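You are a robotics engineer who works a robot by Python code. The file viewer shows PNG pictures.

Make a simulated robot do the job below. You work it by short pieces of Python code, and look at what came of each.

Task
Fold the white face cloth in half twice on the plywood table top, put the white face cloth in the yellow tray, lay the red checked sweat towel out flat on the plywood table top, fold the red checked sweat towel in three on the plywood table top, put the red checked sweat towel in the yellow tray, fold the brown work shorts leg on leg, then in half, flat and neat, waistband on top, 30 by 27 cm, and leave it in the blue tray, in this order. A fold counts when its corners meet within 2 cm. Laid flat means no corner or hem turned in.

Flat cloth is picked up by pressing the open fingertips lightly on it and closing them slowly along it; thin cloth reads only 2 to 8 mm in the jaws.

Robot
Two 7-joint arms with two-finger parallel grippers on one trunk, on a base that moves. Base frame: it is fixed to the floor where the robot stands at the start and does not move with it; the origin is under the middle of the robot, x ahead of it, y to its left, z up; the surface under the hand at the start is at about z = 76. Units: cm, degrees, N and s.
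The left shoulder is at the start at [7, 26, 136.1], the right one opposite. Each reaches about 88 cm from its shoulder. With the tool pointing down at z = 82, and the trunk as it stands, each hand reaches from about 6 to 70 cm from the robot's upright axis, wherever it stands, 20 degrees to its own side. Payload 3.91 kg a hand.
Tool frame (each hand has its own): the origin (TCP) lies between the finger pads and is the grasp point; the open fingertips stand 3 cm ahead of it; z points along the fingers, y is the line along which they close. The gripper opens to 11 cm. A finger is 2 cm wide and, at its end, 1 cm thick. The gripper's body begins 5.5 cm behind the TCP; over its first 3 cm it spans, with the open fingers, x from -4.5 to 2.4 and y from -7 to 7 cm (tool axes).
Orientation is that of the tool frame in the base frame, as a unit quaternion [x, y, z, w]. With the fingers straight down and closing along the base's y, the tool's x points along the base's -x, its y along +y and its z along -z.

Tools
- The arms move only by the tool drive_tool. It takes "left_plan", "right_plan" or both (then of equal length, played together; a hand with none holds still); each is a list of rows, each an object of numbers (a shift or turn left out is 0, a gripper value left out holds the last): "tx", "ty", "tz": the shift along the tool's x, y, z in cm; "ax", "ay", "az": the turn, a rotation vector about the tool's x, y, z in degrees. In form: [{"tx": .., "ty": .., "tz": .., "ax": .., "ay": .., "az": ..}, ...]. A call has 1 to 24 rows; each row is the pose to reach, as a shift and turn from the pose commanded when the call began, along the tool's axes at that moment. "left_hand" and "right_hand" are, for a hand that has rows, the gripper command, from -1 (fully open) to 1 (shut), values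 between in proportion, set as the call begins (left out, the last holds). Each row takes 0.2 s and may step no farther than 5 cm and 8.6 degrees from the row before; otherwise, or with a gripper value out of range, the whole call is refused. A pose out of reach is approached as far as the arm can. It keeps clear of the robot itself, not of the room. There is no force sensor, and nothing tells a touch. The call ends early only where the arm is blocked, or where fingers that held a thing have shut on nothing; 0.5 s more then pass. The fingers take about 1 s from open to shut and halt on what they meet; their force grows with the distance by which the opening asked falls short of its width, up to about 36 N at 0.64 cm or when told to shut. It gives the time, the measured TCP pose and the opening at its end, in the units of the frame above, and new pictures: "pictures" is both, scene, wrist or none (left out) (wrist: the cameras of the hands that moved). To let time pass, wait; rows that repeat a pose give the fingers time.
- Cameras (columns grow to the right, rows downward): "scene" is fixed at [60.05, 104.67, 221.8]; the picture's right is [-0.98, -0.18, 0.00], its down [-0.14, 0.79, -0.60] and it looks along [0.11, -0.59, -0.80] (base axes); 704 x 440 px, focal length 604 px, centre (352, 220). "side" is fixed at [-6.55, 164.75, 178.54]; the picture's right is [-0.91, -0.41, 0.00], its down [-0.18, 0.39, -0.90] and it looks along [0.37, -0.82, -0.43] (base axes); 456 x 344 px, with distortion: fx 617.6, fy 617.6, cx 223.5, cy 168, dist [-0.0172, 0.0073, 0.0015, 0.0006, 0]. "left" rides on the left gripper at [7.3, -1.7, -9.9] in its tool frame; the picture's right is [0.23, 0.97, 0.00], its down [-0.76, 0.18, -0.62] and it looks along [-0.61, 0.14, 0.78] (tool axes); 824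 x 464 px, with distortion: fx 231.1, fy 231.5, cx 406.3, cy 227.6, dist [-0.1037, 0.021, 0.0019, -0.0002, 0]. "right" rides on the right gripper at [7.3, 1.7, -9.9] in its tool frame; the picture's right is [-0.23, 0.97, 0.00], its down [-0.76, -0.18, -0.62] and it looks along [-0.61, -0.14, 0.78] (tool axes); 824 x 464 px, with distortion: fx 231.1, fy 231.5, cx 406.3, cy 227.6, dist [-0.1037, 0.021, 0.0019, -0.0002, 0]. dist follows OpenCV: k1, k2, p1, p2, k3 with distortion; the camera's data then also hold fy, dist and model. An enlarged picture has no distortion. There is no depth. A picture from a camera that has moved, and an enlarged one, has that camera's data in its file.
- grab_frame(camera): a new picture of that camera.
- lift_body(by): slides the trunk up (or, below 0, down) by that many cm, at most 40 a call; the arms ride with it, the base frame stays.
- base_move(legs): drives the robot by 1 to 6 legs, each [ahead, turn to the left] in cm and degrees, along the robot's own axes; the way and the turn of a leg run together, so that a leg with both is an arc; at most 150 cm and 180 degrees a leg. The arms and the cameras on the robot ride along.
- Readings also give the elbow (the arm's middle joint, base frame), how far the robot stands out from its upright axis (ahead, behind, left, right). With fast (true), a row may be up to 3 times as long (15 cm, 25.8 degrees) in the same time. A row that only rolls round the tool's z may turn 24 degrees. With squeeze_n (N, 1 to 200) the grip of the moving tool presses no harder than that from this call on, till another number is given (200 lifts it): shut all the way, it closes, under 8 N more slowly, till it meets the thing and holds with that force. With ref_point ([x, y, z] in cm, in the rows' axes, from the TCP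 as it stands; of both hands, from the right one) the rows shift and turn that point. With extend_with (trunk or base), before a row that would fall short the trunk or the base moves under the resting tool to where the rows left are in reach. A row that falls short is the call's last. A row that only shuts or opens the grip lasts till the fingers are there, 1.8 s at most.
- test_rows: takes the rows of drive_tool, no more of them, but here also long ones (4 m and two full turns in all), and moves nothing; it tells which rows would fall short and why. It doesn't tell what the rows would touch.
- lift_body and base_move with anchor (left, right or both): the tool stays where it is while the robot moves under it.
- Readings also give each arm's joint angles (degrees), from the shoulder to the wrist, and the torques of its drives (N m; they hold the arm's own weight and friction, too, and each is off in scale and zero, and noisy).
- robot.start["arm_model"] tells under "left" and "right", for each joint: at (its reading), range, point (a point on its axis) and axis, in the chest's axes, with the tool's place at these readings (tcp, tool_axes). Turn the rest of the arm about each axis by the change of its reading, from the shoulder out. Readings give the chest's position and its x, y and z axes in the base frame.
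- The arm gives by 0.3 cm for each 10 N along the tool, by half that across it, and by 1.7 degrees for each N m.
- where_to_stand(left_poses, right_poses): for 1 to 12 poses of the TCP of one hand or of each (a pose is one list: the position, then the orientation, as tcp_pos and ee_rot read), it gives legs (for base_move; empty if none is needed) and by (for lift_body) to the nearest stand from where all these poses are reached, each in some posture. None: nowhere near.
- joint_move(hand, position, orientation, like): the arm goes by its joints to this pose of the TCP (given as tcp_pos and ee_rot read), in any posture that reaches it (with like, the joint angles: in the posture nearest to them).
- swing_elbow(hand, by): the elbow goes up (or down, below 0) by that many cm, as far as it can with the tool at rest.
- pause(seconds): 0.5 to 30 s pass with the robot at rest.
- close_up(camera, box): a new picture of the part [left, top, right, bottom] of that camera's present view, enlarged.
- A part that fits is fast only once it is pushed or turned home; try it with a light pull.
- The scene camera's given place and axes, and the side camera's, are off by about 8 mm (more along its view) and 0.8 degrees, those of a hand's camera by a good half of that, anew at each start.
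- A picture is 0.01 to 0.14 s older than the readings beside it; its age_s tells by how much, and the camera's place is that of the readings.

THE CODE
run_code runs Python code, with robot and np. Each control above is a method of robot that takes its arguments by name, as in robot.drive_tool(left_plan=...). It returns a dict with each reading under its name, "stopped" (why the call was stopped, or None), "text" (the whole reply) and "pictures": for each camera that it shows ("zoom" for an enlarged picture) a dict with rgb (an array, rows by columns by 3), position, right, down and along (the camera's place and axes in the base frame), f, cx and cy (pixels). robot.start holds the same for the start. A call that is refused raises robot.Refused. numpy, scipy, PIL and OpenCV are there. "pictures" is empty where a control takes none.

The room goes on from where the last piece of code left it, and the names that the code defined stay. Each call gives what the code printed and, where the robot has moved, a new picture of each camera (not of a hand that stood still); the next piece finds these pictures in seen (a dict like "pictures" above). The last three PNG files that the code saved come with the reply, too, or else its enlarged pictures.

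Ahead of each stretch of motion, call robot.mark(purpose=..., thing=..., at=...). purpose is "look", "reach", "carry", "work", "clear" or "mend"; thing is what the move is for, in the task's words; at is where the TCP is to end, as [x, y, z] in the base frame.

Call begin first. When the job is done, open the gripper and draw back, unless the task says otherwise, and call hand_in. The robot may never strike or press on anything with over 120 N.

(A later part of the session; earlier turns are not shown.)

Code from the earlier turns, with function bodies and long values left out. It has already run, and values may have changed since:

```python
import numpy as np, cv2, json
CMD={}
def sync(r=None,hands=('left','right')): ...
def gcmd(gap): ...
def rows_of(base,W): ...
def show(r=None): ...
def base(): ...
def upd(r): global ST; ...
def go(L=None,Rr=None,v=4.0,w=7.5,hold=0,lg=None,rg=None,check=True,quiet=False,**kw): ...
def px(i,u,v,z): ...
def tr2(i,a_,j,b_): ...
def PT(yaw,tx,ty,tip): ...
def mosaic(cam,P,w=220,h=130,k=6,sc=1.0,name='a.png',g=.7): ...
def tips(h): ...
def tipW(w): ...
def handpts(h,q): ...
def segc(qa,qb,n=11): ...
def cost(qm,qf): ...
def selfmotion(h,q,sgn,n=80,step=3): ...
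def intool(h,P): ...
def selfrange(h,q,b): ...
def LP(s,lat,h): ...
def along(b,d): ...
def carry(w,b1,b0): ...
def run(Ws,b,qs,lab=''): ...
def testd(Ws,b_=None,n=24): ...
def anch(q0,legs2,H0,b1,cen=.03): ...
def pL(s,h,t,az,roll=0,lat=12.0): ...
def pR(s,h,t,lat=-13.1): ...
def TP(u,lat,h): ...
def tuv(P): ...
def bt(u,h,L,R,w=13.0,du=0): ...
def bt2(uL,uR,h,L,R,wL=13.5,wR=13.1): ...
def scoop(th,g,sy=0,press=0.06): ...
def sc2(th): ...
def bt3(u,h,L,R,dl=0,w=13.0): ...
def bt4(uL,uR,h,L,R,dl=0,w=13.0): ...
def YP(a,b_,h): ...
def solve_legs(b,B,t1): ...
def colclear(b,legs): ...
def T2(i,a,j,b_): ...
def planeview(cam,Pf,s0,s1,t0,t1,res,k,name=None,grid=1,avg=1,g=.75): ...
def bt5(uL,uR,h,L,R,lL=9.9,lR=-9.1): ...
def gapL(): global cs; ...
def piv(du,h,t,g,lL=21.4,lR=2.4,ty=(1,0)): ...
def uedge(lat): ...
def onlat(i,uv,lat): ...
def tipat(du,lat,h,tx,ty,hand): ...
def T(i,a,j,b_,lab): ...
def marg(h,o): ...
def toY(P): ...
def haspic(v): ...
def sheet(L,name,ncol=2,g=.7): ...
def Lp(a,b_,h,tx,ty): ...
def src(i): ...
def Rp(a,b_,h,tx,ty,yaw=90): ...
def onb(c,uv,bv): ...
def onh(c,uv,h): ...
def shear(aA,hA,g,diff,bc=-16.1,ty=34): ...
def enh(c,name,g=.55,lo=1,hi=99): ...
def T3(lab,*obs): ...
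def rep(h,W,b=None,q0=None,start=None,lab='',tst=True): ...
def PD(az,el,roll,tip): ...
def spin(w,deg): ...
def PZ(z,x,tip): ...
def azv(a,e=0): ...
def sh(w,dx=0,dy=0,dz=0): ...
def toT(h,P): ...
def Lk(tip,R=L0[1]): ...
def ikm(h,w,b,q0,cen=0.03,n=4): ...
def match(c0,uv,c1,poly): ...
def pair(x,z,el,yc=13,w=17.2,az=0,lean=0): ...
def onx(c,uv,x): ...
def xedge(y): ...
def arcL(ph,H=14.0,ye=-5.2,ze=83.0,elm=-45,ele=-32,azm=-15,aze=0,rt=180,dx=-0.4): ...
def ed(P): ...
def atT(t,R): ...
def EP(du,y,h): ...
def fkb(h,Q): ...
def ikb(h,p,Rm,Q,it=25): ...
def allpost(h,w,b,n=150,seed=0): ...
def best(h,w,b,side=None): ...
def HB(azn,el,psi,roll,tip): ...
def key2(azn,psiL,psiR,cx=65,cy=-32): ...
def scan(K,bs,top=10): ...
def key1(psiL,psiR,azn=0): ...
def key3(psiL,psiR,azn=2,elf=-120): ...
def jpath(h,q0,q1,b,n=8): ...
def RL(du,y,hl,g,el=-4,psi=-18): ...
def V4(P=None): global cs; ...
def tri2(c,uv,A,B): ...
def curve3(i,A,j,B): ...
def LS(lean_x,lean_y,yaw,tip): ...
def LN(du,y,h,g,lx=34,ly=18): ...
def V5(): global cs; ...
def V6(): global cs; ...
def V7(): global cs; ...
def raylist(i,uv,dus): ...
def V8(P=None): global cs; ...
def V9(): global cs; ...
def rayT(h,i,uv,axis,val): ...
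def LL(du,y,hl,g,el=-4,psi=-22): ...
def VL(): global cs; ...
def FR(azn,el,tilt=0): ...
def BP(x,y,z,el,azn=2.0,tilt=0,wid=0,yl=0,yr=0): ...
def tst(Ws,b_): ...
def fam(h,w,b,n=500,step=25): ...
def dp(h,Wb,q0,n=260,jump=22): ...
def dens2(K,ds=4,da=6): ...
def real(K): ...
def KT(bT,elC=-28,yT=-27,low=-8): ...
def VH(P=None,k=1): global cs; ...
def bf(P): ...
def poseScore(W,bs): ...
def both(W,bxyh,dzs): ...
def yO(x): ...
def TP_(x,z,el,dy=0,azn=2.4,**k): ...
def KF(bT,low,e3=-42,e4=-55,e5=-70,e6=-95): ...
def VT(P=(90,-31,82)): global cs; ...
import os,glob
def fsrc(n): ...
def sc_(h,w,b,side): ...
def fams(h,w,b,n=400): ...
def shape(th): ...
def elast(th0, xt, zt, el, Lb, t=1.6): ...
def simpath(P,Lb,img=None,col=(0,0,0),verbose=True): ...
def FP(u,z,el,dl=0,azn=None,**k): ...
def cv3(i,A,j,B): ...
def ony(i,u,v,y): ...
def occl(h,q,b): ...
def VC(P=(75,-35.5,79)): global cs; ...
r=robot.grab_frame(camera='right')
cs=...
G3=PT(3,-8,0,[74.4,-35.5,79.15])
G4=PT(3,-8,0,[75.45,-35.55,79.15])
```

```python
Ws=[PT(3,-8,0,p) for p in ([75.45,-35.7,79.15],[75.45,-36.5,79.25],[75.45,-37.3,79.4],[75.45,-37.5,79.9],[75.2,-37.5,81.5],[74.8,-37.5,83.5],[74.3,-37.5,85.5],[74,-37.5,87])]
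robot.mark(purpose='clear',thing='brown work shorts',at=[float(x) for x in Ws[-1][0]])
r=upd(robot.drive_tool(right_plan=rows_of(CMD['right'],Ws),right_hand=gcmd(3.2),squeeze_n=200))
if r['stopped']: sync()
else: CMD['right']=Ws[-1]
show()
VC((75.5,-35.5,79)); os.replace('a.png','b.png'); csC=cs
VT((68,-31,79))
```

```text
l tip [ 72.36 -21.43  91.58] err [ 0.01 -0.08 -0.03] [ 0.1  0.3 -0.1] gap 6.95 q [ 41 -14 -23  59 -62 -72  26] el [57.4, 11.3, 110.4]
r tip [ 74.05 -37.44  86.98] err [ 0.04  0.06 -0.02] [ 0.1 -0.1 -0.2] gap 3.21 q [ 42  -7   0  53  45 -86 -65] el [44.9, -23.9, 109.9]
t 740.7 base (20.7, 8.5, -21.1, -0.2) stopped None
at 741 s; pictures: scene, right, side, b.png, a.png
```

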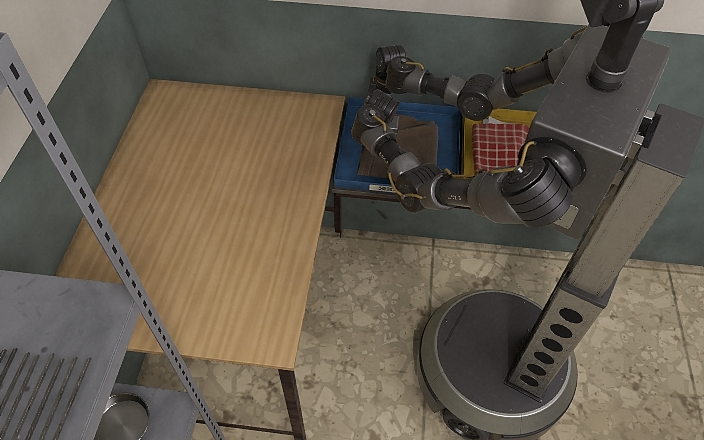

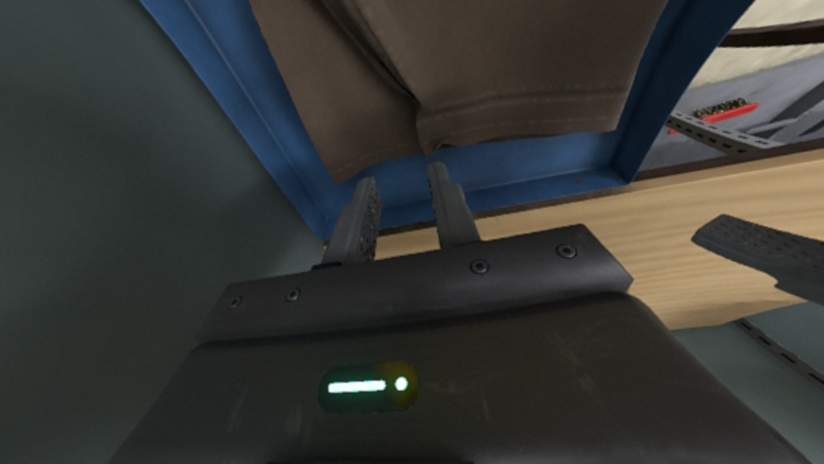

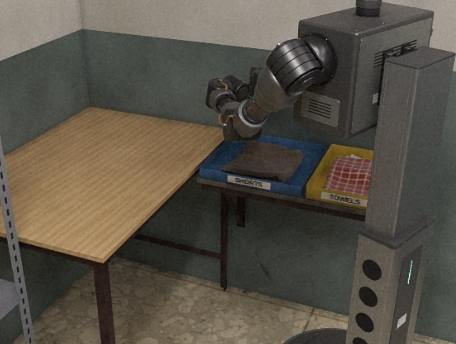

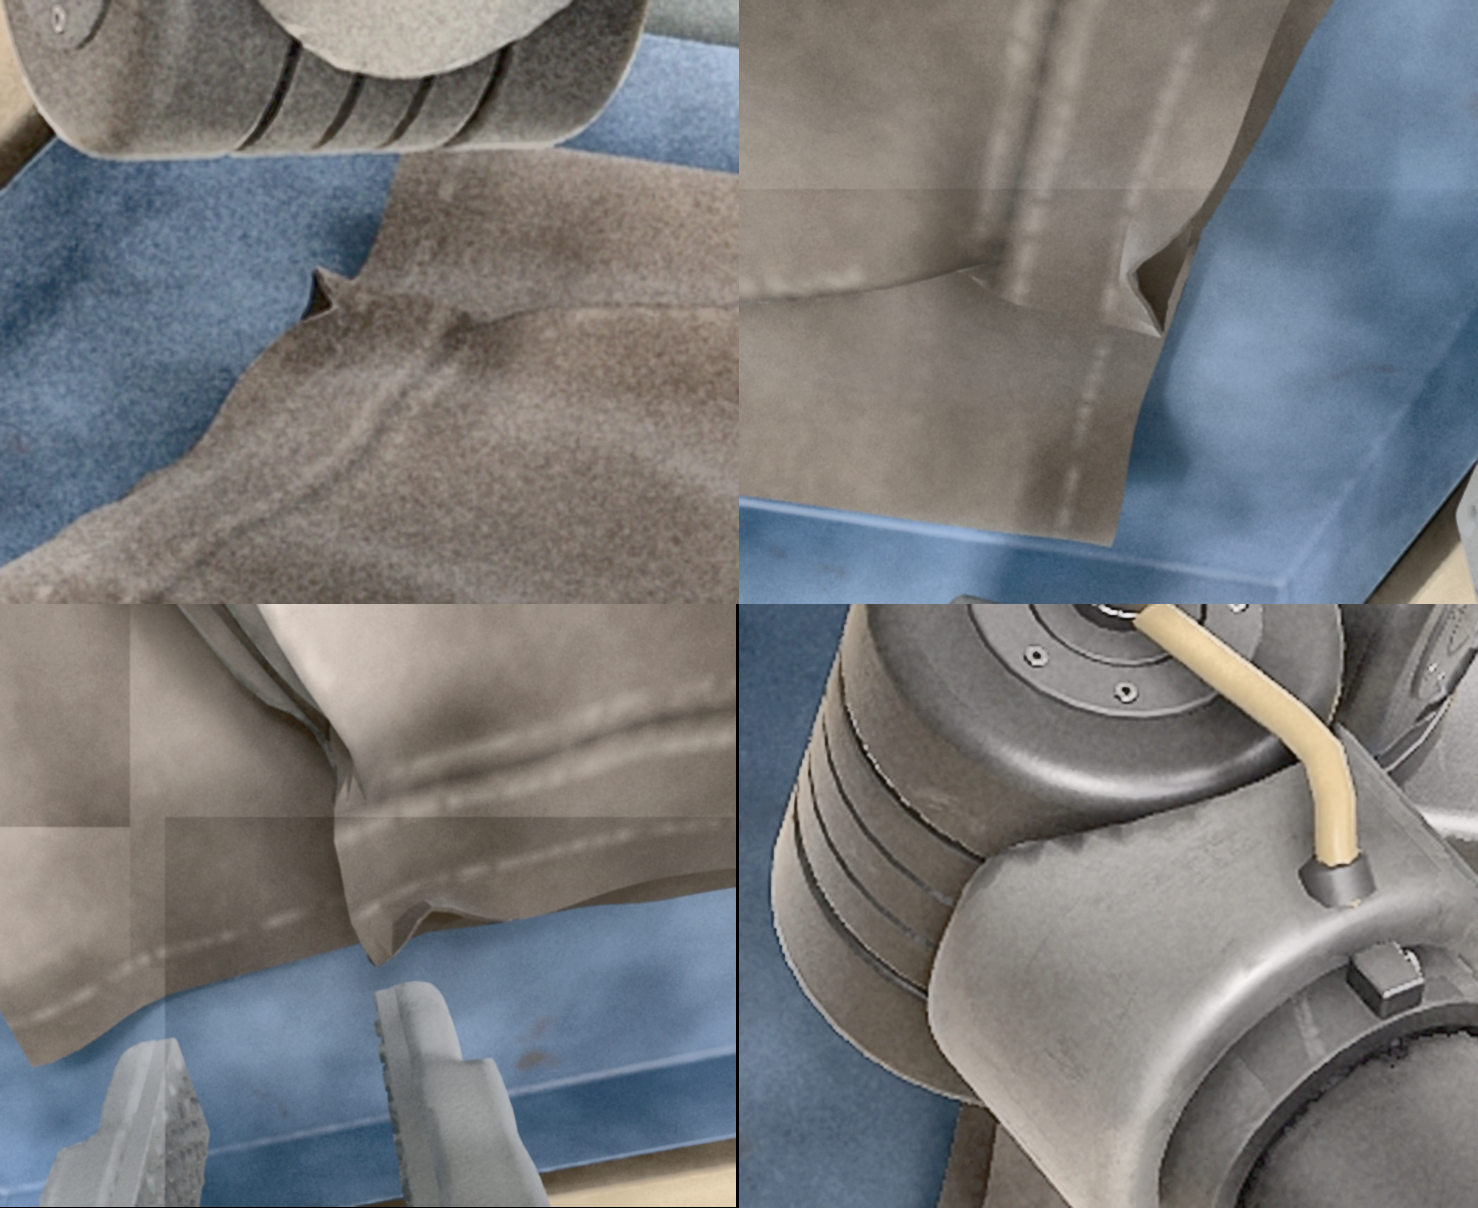

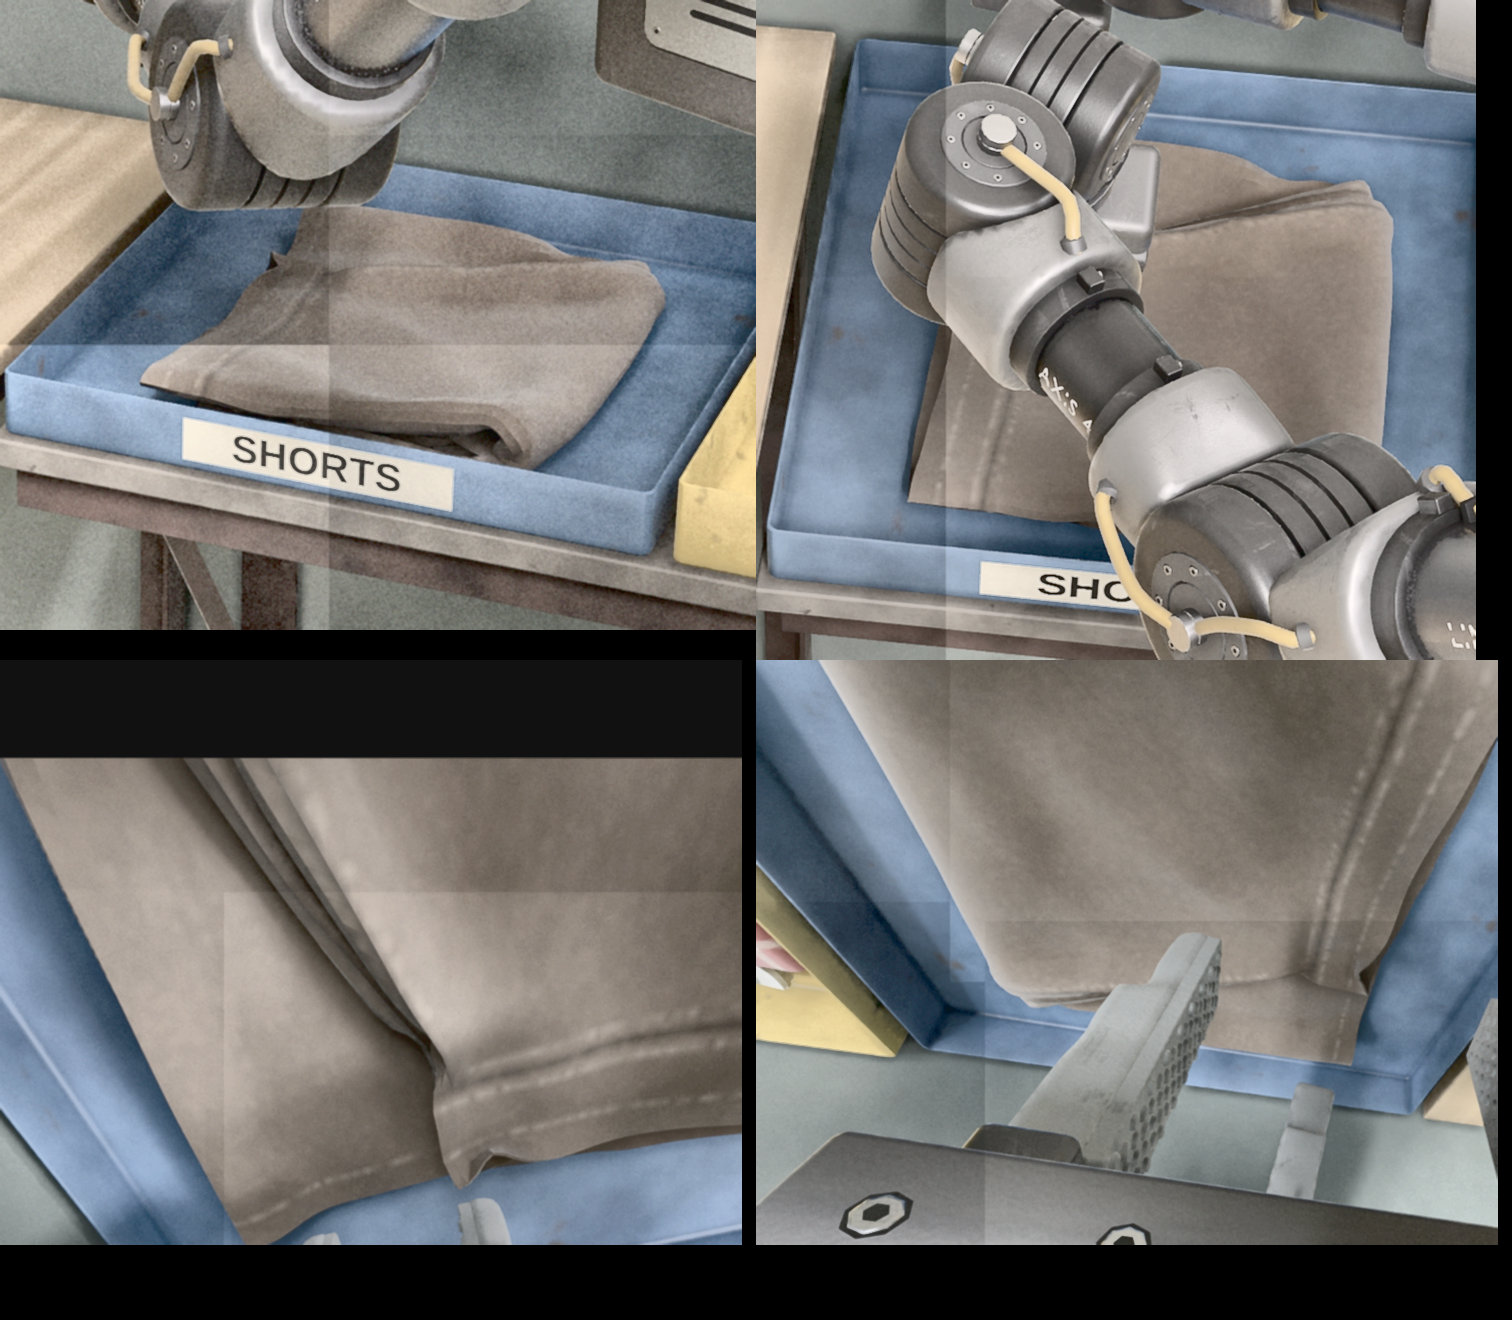

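```python
CCn=tr2(0,(140,382),1,(908,502)); print('CC',CCn)
print('outer hem',tr2(2,(250,1243),3,(1353,1066)))
for uv in[(1393,225),(1391,300),(1383,440)]: print('apex',px(1,*uv,78.2).round(1))
csV=cs; cs=csC
print('R corner tip',tr2(0,(317,268),1,(1161,337)),tr2(2,(377,965),1,(1161,337)))
print('R notch',tr2(2,(432,903),1,(1130,270)))
print('outer hem',tr2(2,(37,1066),1,(1112,545)))
print('hem',[px(1,u,v,77.25).round(2) for u,v in[(1160,345),(1140,410)]])
print('low band',[px(1,u,v,78.1).round(2) for u,v in[(1335,0),(1265,120),(1205,225),(1180,290)]])
cs=[mosaic('left',np.array([76.5,-35.3,78.7]),w=40,h=33,k=6,sc=3,name=None),mosaic('right',np.array([76.5,-35.3,78.7]),w=50,h=41,k=6,sc=2.4,name=None),mosaic('side',np.array([56,-19,79]),w=44,h=36,k=6,sc=2.7,name=None),mosaic('side',np.array([73,-19,79]),w=44,h=36,k=6,sc=2.7,name=None)]
for c in cs: c['rgb']=enh(c,None,g=.6)
sheet(cs,'b.png',g=.8); print([c['off'] for c in cs])
```

```text
CC (array([ 77.18, -17.07,  78.86]), 0.01)
outer hem (array([ 78.29, -45.26,  78.82]), 0.18)
apex [ 53.8 -42.4  78.2]
apex [ 53.4 -36.6  78.2]
apex [ 53.  -26.3  78.2]
R corner tip (array([ 76.69, -35.35,  79.71]), 0.07) (array([ 76.69, -35.48,  79.67]), 0.04)
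R notch (array([ 75.56, -34.  ,  79.35]), 0.01)
outer hem (array([ 78.28, -45.17,  78.99]), 0.05)
hem [array([ 77.56, -38.68,  77.25]), array([ 77.85, -41.33,  77.25])]
low band [array([ 77.36, -27.53,  78.1 ]), array([ 77.17, -30.51,  78.1 ]), array([ 77.  , -33.58,  78.1 ]), array([ 77.12, -35.68,  78.1 ])]
[(0, 0), (720, 0), (0, 594), (720, 594)]
at 741 s; pictures: b.png
```

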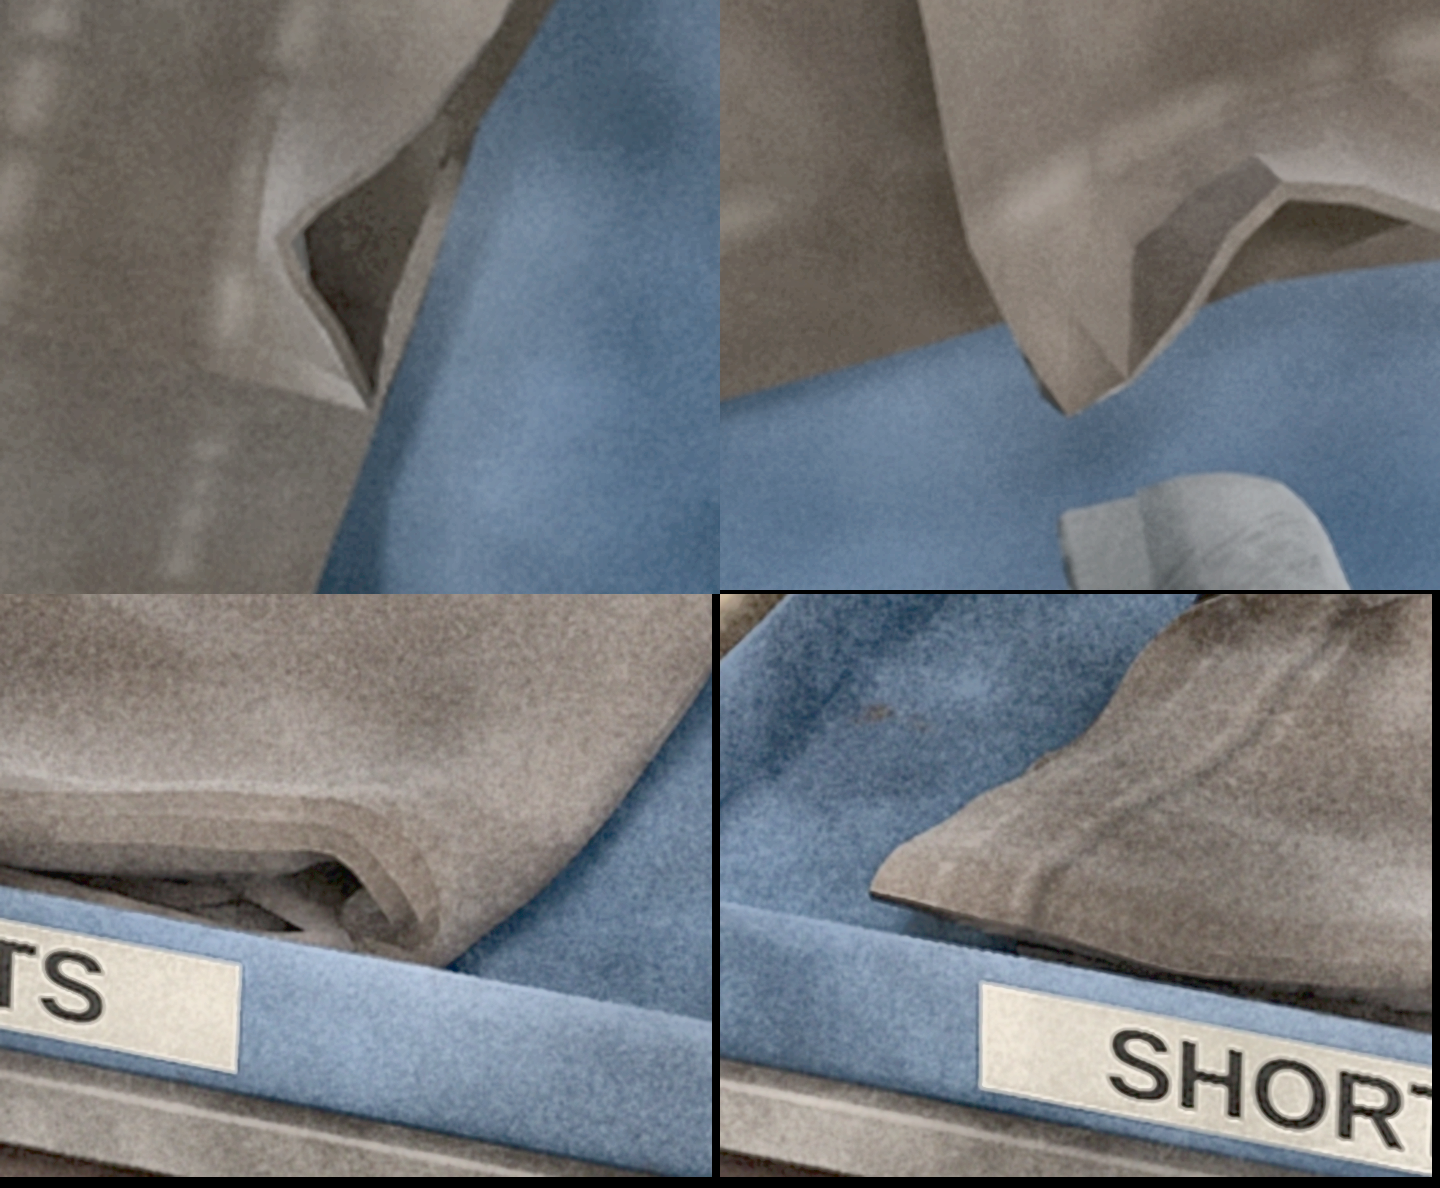

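```python
cs=[mosaic('left',np.array([55,-28,79.]),w=220,h=240,k=3,sc=1.05,name=None),mosaic('side',np.array([58,-30,79.]),w=75,h=75,k=6,sc=1.65,name=None)]
for c in cs: c['rgb']=enh(c,None,g=.6)
sheet(cs,'b.png',g=.8); print([c['off'] for c in cs],cs[0]['position'])
c=cs[0]; im=c['rgb'].astype(int); br=(im[...,0]-im[...,2])>0
for v in range(20,im.shape[0],45):
    rowm=br[v]; idx=[u for u in range(5,im.shape[1]-45) if rowm[u:u+40].all() and not rowm[u-4:u].any()]
    if not idx: continue
    u=idx[-1]; A=px(0,u,v,76.2); B=px(0,u,v,82); d=(B-A); n=np.array([-d[2],d[0]]); n/=np.linalg.norm(n)
    y=px(0,u,v,79.5)[1]; xa=np.interp(y,[-42.4,-36.6,-26.3,-18],[53.8,53.4,53.0,53.1])
    # circle centre (xa+r,76.2+r): n.(c-A)=-r
    r_=-(n[0]*(xa-A[0]))/(1+n[0]+n[1]); print(v,u,'y %.1f'%y,'pt79.5',px(0,u,v,79.5).round(1),'dia %.1f'%(2*r_))
```

```text
[(0, 0), (742, 0)] [ 69.5  -10.6  100.23]
20 92 y -20.7 pt79.5 [ 53.5 -20.7  79.5] dia 4.1
65 117 y -21.4 pt79.5 [ 53.5 -21.4  79.5] dia 4.0
110 143 y -22.1 pt79.5 [ 53.6 -22.1  79.5] dia 3.9
155 169 y -22.9 pt79.5 [ 53.6 -22.9  79.5] dia 3.8
200 196 y -23.7 pt79.5 [ 53.7 -23.7  79.5] dia 3.6
245 222 y -24.7 pt79.5 [ 53.8 -24.7  79.5] dia 3.4
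290 249 y -25.7 pt79.5 [ 53.9 -25.7  79.5] dia 3.2
335 275 y -26.8 pt79.5 [ 54.  -26.8  79.5] dia 3.1
380 301 y -28.1 pt79.5 [ 54.  -28.1  79.5] dia 3.0
425 326 y -29.5 pt79.5 [ 54.1 -29.5  79.5] dia 3.0
470 352 y -31.0 pt79.5 [ 54.2 -31.   79.5] dia 2.8
515 376 y -32.8 pt79.5 [ 54.3 -32.8  79.5] dia 2.9
560 400 y -34.8 pt79.5 [ 54.3 -34.8  79.5] dia 2.9
605 424 y -37.2 pt79.5 [ 54.4 -37.2  79.5] dia 3.0
650 447 y -39.9 pt79.5 [ 54.4 -39.9  79.5] dia 3.3
695 489 y -42.8 pt79.5 [ 55.3 -42.8  79.5] dia 1.6
at 741 s; pictures: b.png
```

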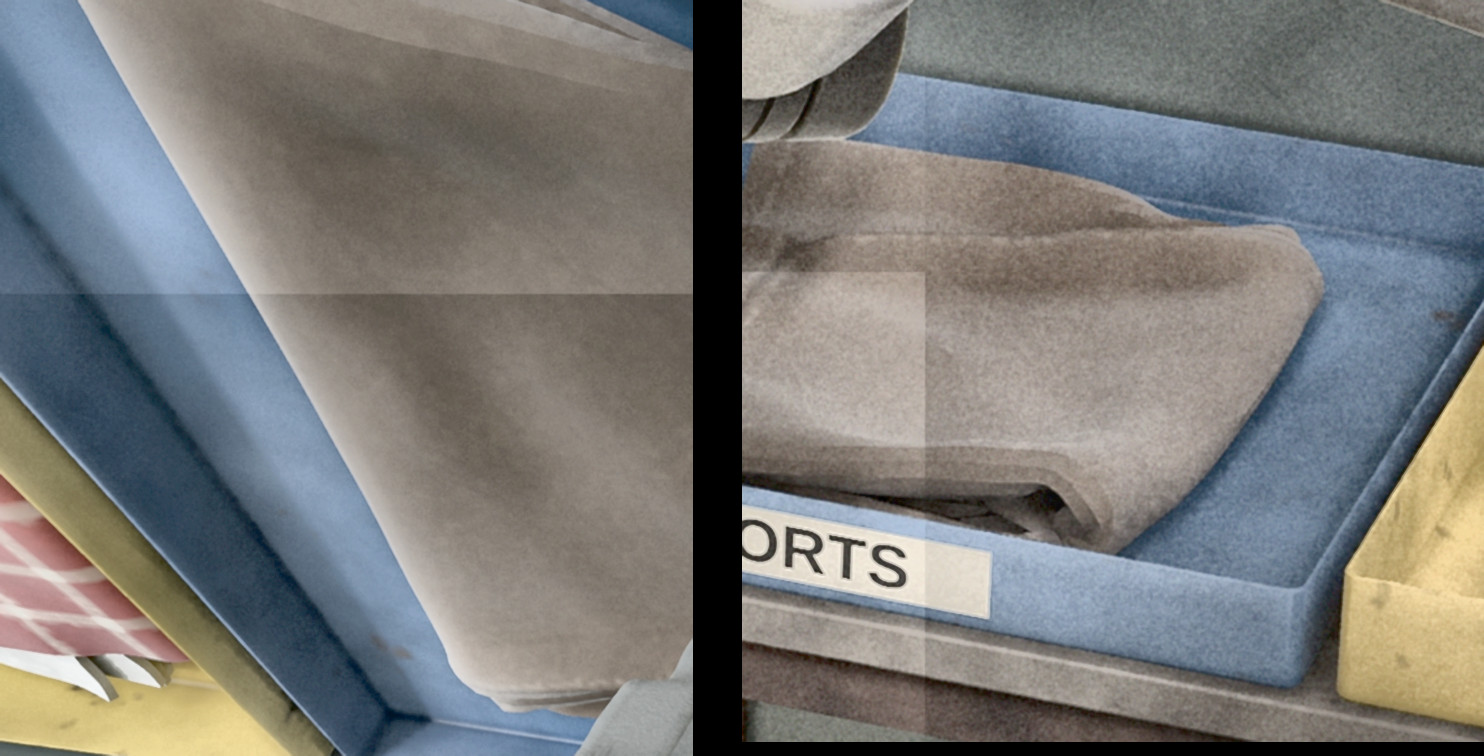

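```python
for uv,y in[((1060,447),-19.0),((1000,447),-19.0),((920,447),-19.0),((1055,483),-18.0),((1112,535),-17.8),((1060,462),-17.7)]: print(uv,ony(1,*uv,y).round(2))
b=base()
for lx,ly,yaw in((0,22,93),(5,15,93),(10,15,93),(10,10,120),(10,15,150)):
    W=[LS(lx,ly,yaw,p) for p in([59,-19.6,86],[57.6,-19.6,80.8],[56.3,-19.6,79.7],[56.3,-19.6,86])]
    rep('left',W,lab=str((lx,ly,yaw)))
```

```text
(1060, 447) [ 56.16 -19.    81.24]
(1000, 447) [ 58.41 -19.    80.76]
(920, 447) [ 61.44 -19.    80.11]
(1055, 483) [ 55.94 -18.    80.32]
(1112, 535) [ 53.66 -17.8   78.85]
(1060, 462) [ 55.69 -17.7   81.34]
(0, 22, 93) l (0.0, 9, 34, 6) [ 24 -13 -35  77 -71 -74  44] el [ 49.  14. 104.] rack 64.7 every row is in reach
(5, 15, 93) l (0.0, 6, 34, 5) [ 23 -17 -36  76 -63 -86  36] el [ 47.  13. 104.] rack 64.7 every row is in reach
(10, 15, 93) l (0.0, 9, 34, 6) [ 24 -14 -44  79 -56 -85  36] el [ 48.  14. 104.] rack 64.7 every row is in reach
(10, 10, 120) l (0.0, 7, 34, 5) [ 22 -16 -44  77 -45 -91  52] el [ 47.  13. 104.] rack 64.7 every row is in reach
(10, 15, 150) l (0.0, 8, 34, 5) [ 20 -13 -45  82 -34 -88  74] el [ 46.  15. 102.] rack 64.7 every row is in reach
at 741 s; pictures: scene, side
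```

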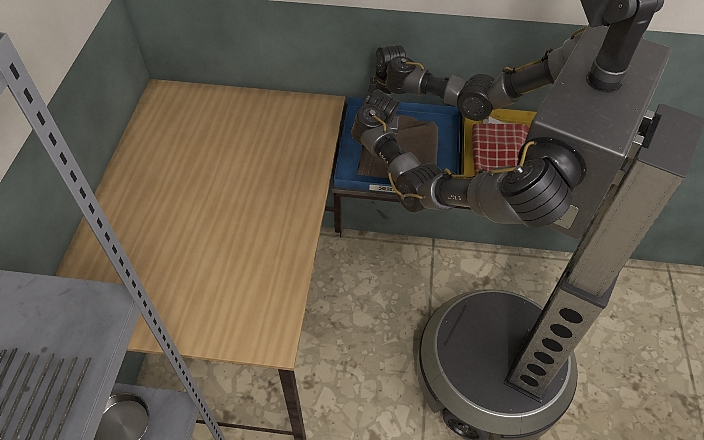

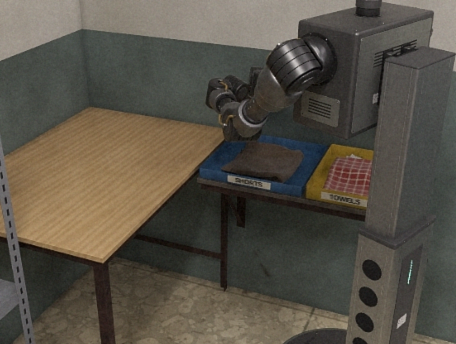

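```python
LP=lambda x,z,y=-19.2: LS(3,15,93,[x,y,z])
W=[LP(60,86.5),LP(57.6,82.8),LP(57.45,81.0),LP(56.1,80.55)]
rep('left',W)
robot.mark(purpose='work',thing='brown work shorts',at=[float(x) for x in W[-1][0]])
go(W,None,v=[3.2,1.8,0.7,0.35],w=5,lg=0,squeeze_n=10)
def VI():
    global cs
    cs=[mosaic('side',np.array([64,-25,79.]),w=110,h=85,k=6,sc=1.12,name=None),mosaic('scene',np.array([66,-31,79.]),w=110,h=95,k=6,sc=1.1,name=None),mosaic('right',np.array([72,-22,79.]),w=300,h=240,k=3,sc=.82,name=None),mosaic('left',np.array([62,-19,79.]),w=420,h=330,k=2,sc=.88,name=None)]
    for c in cs: c['rgb']=enh(c,None,g=.6)
    sheet(cs,'a.png',g=.8)
VI()
```

```text
l (0.0, 6, 34, 6) [ 26 -11 -47  68 -52 -72  35] el [ 50.  15. 104.] rack 64.7 every row is in reach
l tip [ 56.06 -19.28  80.55] err [-0.03 -0.11  0.01] [ 0.4  0.1 -0.1] gap 2.16 q [ 31 -10 -54  66 -59 -67  48] el [52.5, 14.1, 105.5]
r tip [ 74.05 -37.44  86.93] err [ 0.05  0.05 -0.07] [ 0.2 -0.  -0.2] gap 3.21 q [ 42  -7   0  53  45 -86 -65] el [44.9, -23.9, 109.9]
t 744.2 base (20.8, 8.5, -21.1, -0.2) stopped None
at 744 s; pictures: scene, left, side, a.png
```

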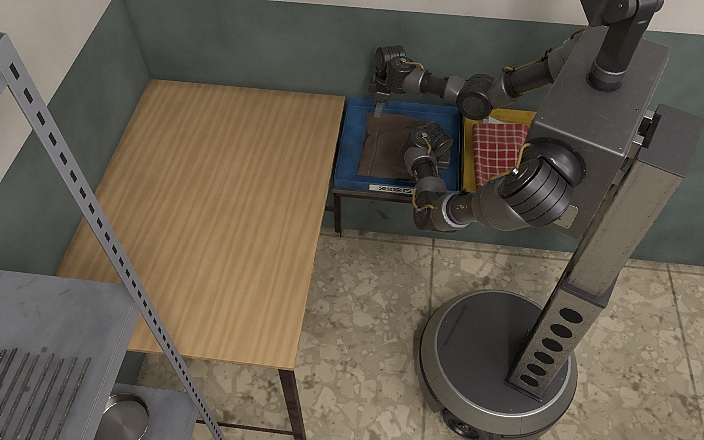

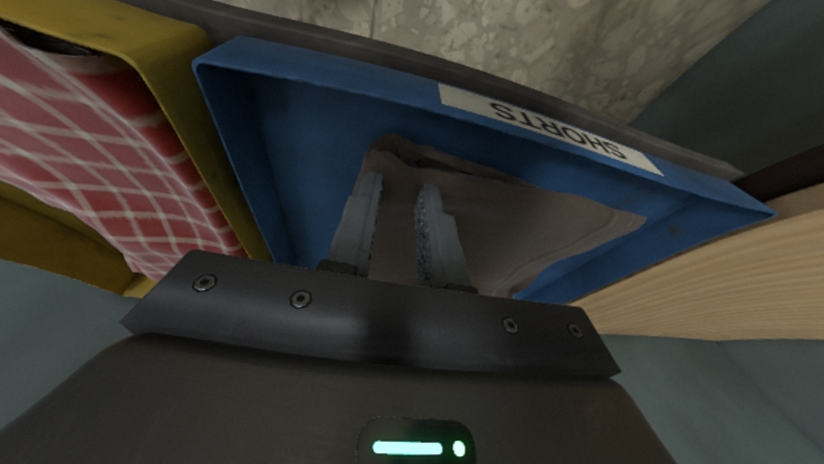

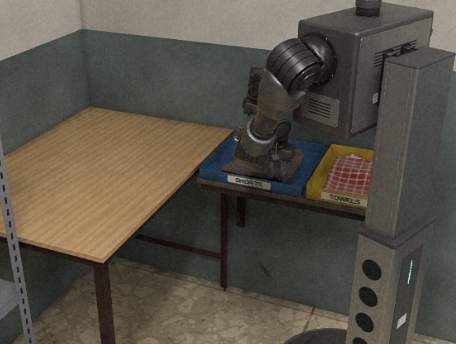

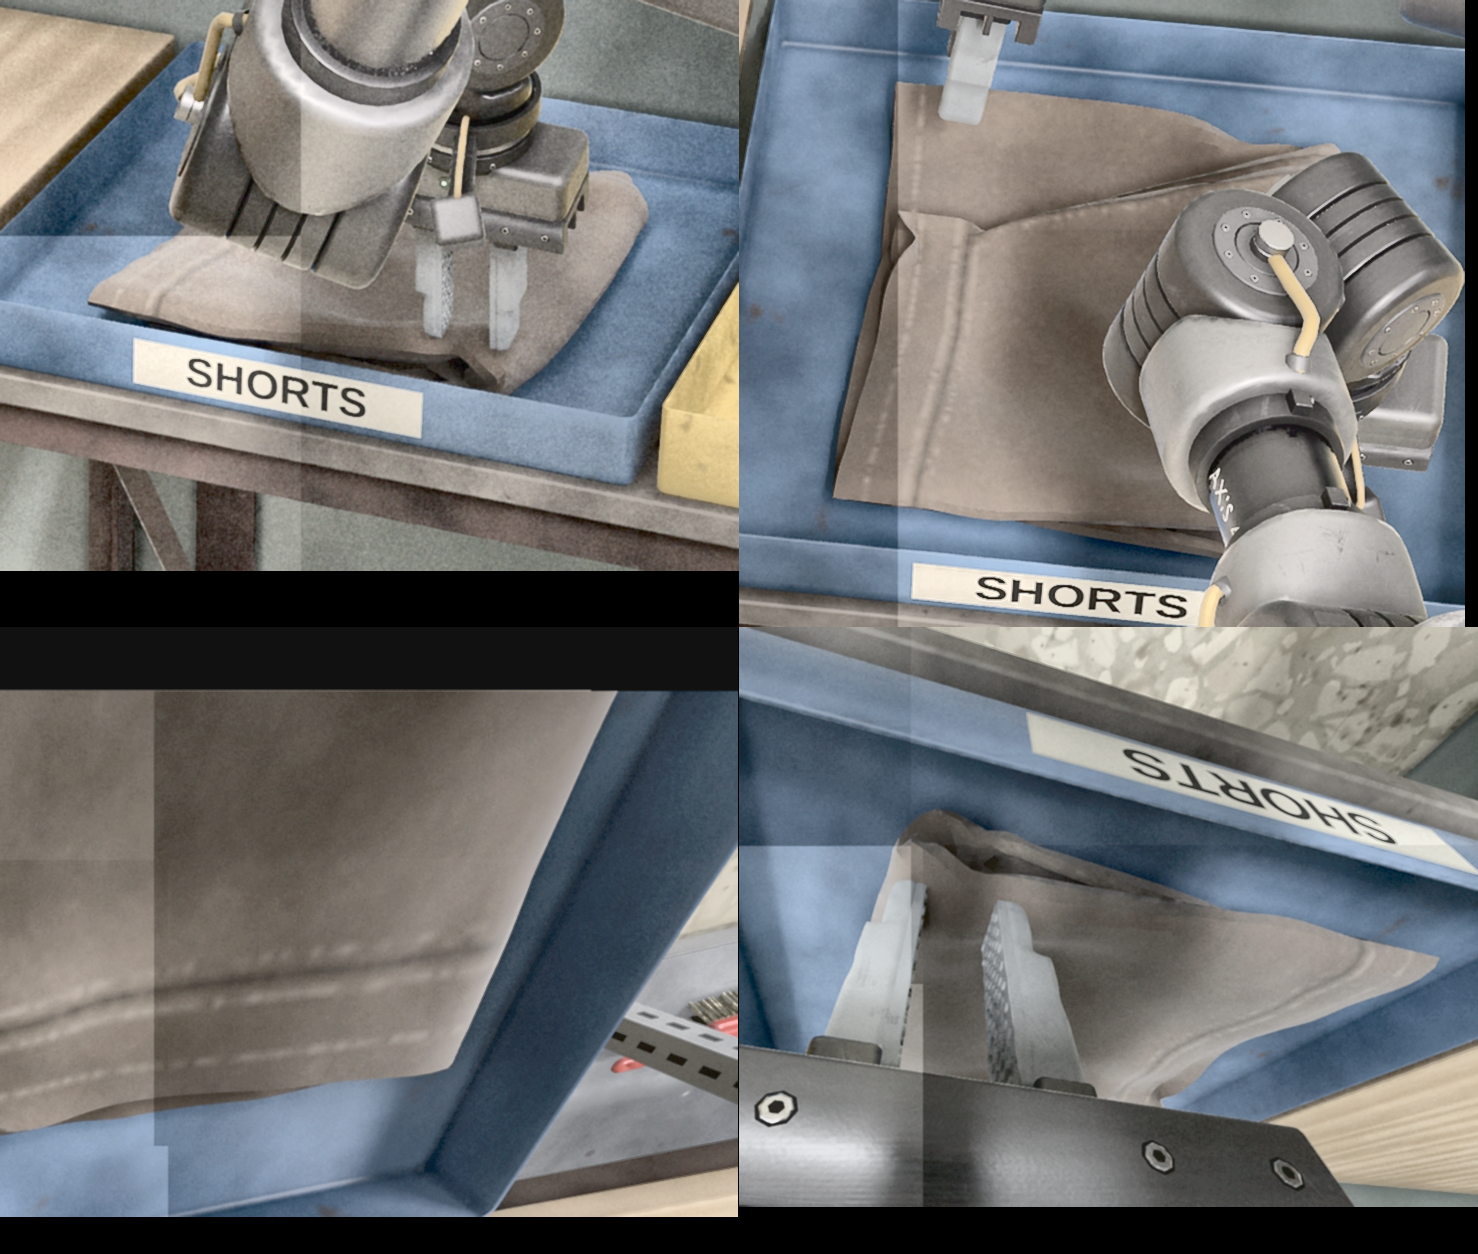

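```python
print('CC',tr2(0,(88,301),1,(834,497)),tr2(2,(450,1068),1,(834,497)),tr2(3,(1438,959),1,(834,497)))
print('outer hem',px(1,896,83,78.95).round(2),'CO',px(1,898,210,79.7).round(2))
cs=[mosaic('side',np.array([56,-19,79]),w=44,h=36,k=6,sc=2.7,name=None),mosaic('side',np.array([73,-19,79]),w=44,h=36,k=6,sc=2.7,name=None),mosaic('left',np.array([56,-18,79]),w=130,h=106,k=6,sc=.92,name=None),mosaic('scene',np.array([71,-19,79]),w=55,h=45,k=6,sc=2.17,name=None)]
for c in cs: c['rgb']=enh(c,None,g=.5)
sheet(cs,'b.png',g=.7); print([c['off'] for c in cs])
```

```text
CC (array([ 77.16, -17.1 ,  78.84]), 0.03) (array([ 77.2 , -17.13,  78.87]), 0.07) (array([ 77.14, -17.14,  78.84]), 0.02)
outer hem [ 78.45 -45.38  78.95] CO [ 76.89 -35.61  79.7 ]
[(0, 0), (717, 0), (0, 585), (717, 585)]
at 744 s; pictures: b.png
```

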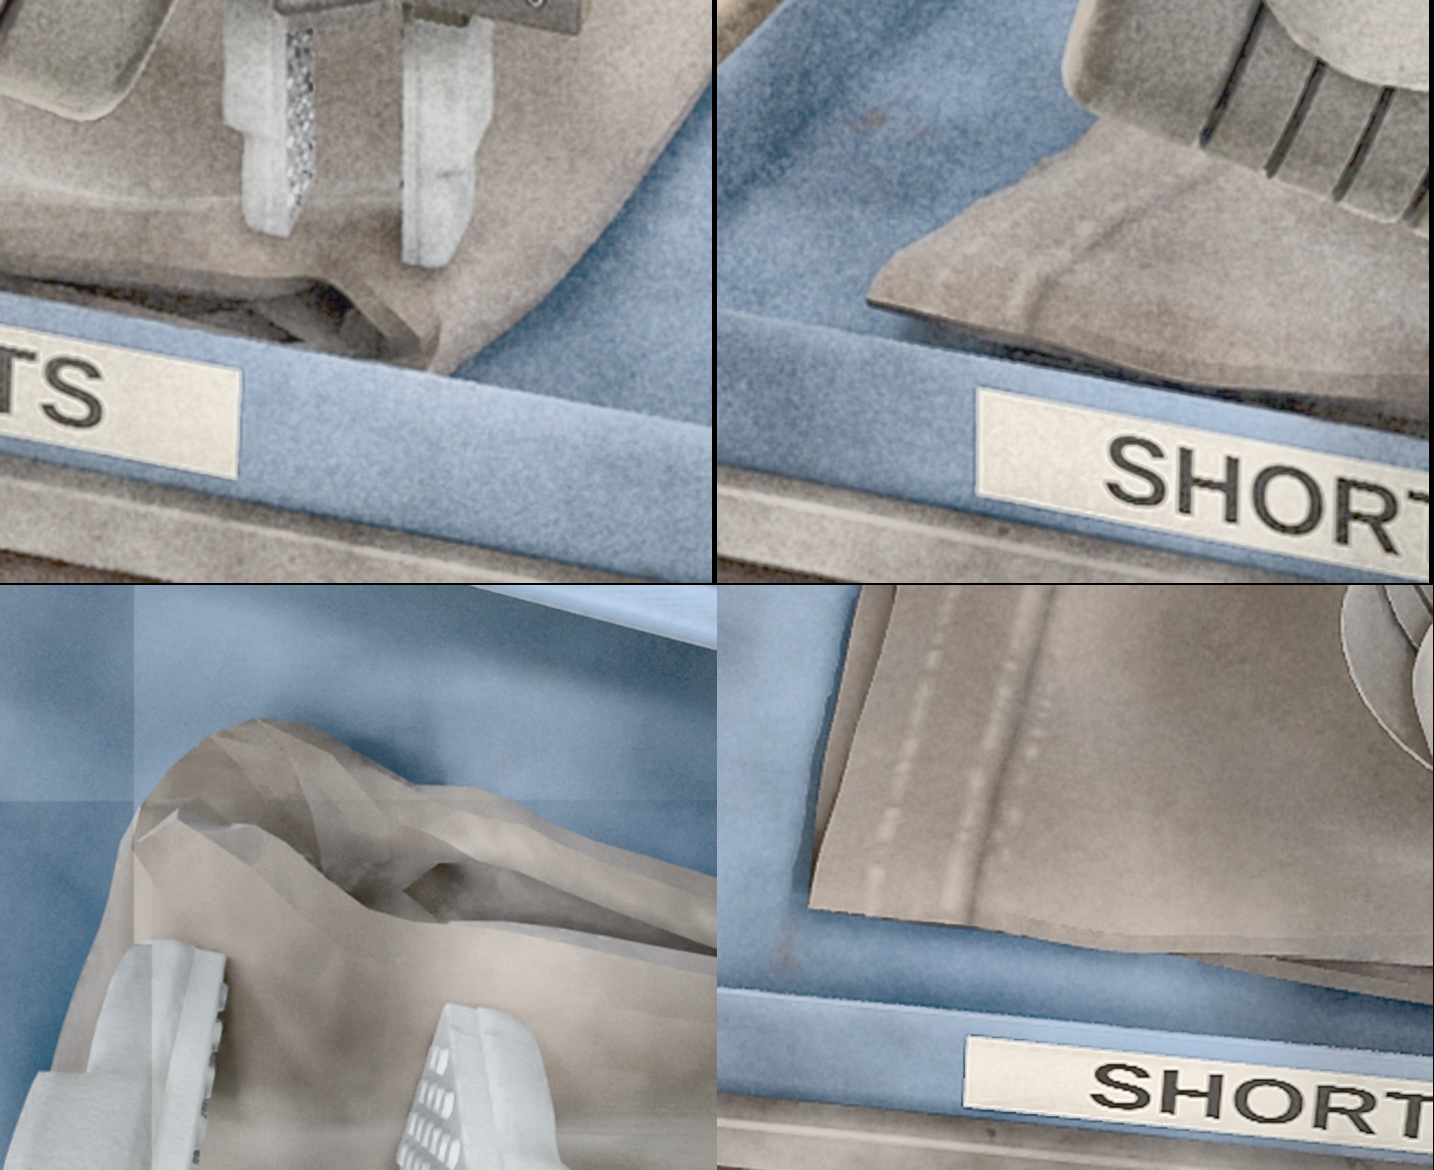

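```python
W=[LP(55.95,80.0,-19.5),LP(54.95,79.75,-19.6)]
robot.mark(purpose='work',thing='brown work shorts',at=[float(x) for x in W[-1][0]])
go(W,None,v=0.3,lg=2.2,squeeze_n=200)
VI(); csV=cs
cs=[mosaic('side',np.array([56,-19,79]),w=44,h=36,k=6,sc=2.7,name=None),mosaic('side',np.array([73,-19,79]),w=44,h=36,k=6,sc=2.7,name=None),mosaic('left',np.array([56,-18,79]),w=130,h=106,k=6,sc=.92,name=None),mosaic('scene',np.array([71,-19,79]),w=55,h=45,k=6,sc=2.17,name=None)]
for c in cs: c['rgb']=enh(c,None,g=.5)
sheet(cs,'b.png',g=.7);
```

```text
l tip [ 54.96 -19.59  79.71] err [ 0.02 -0.02 -0.03] [ 0.4  0.1 -0.1] gap 2.14 q [ 31 -11 -56  65 -56 -66  47] el [52.1, 14.0, 105.3]
r tip [ 74.05 -37.44  86.93] err [ 0.05  0.05 -0.07] [ 0.2 -0.  -0.2] gap 3.21 q [ 42  -7   0  53  45 -86 -65] el [44.9, -23.9, 109.9]
t 746.5 base (20.7, 8.5, -21.1, -0.2) stopped None
at 746 s; pictures: scene, left, side, a.png, b.png
```

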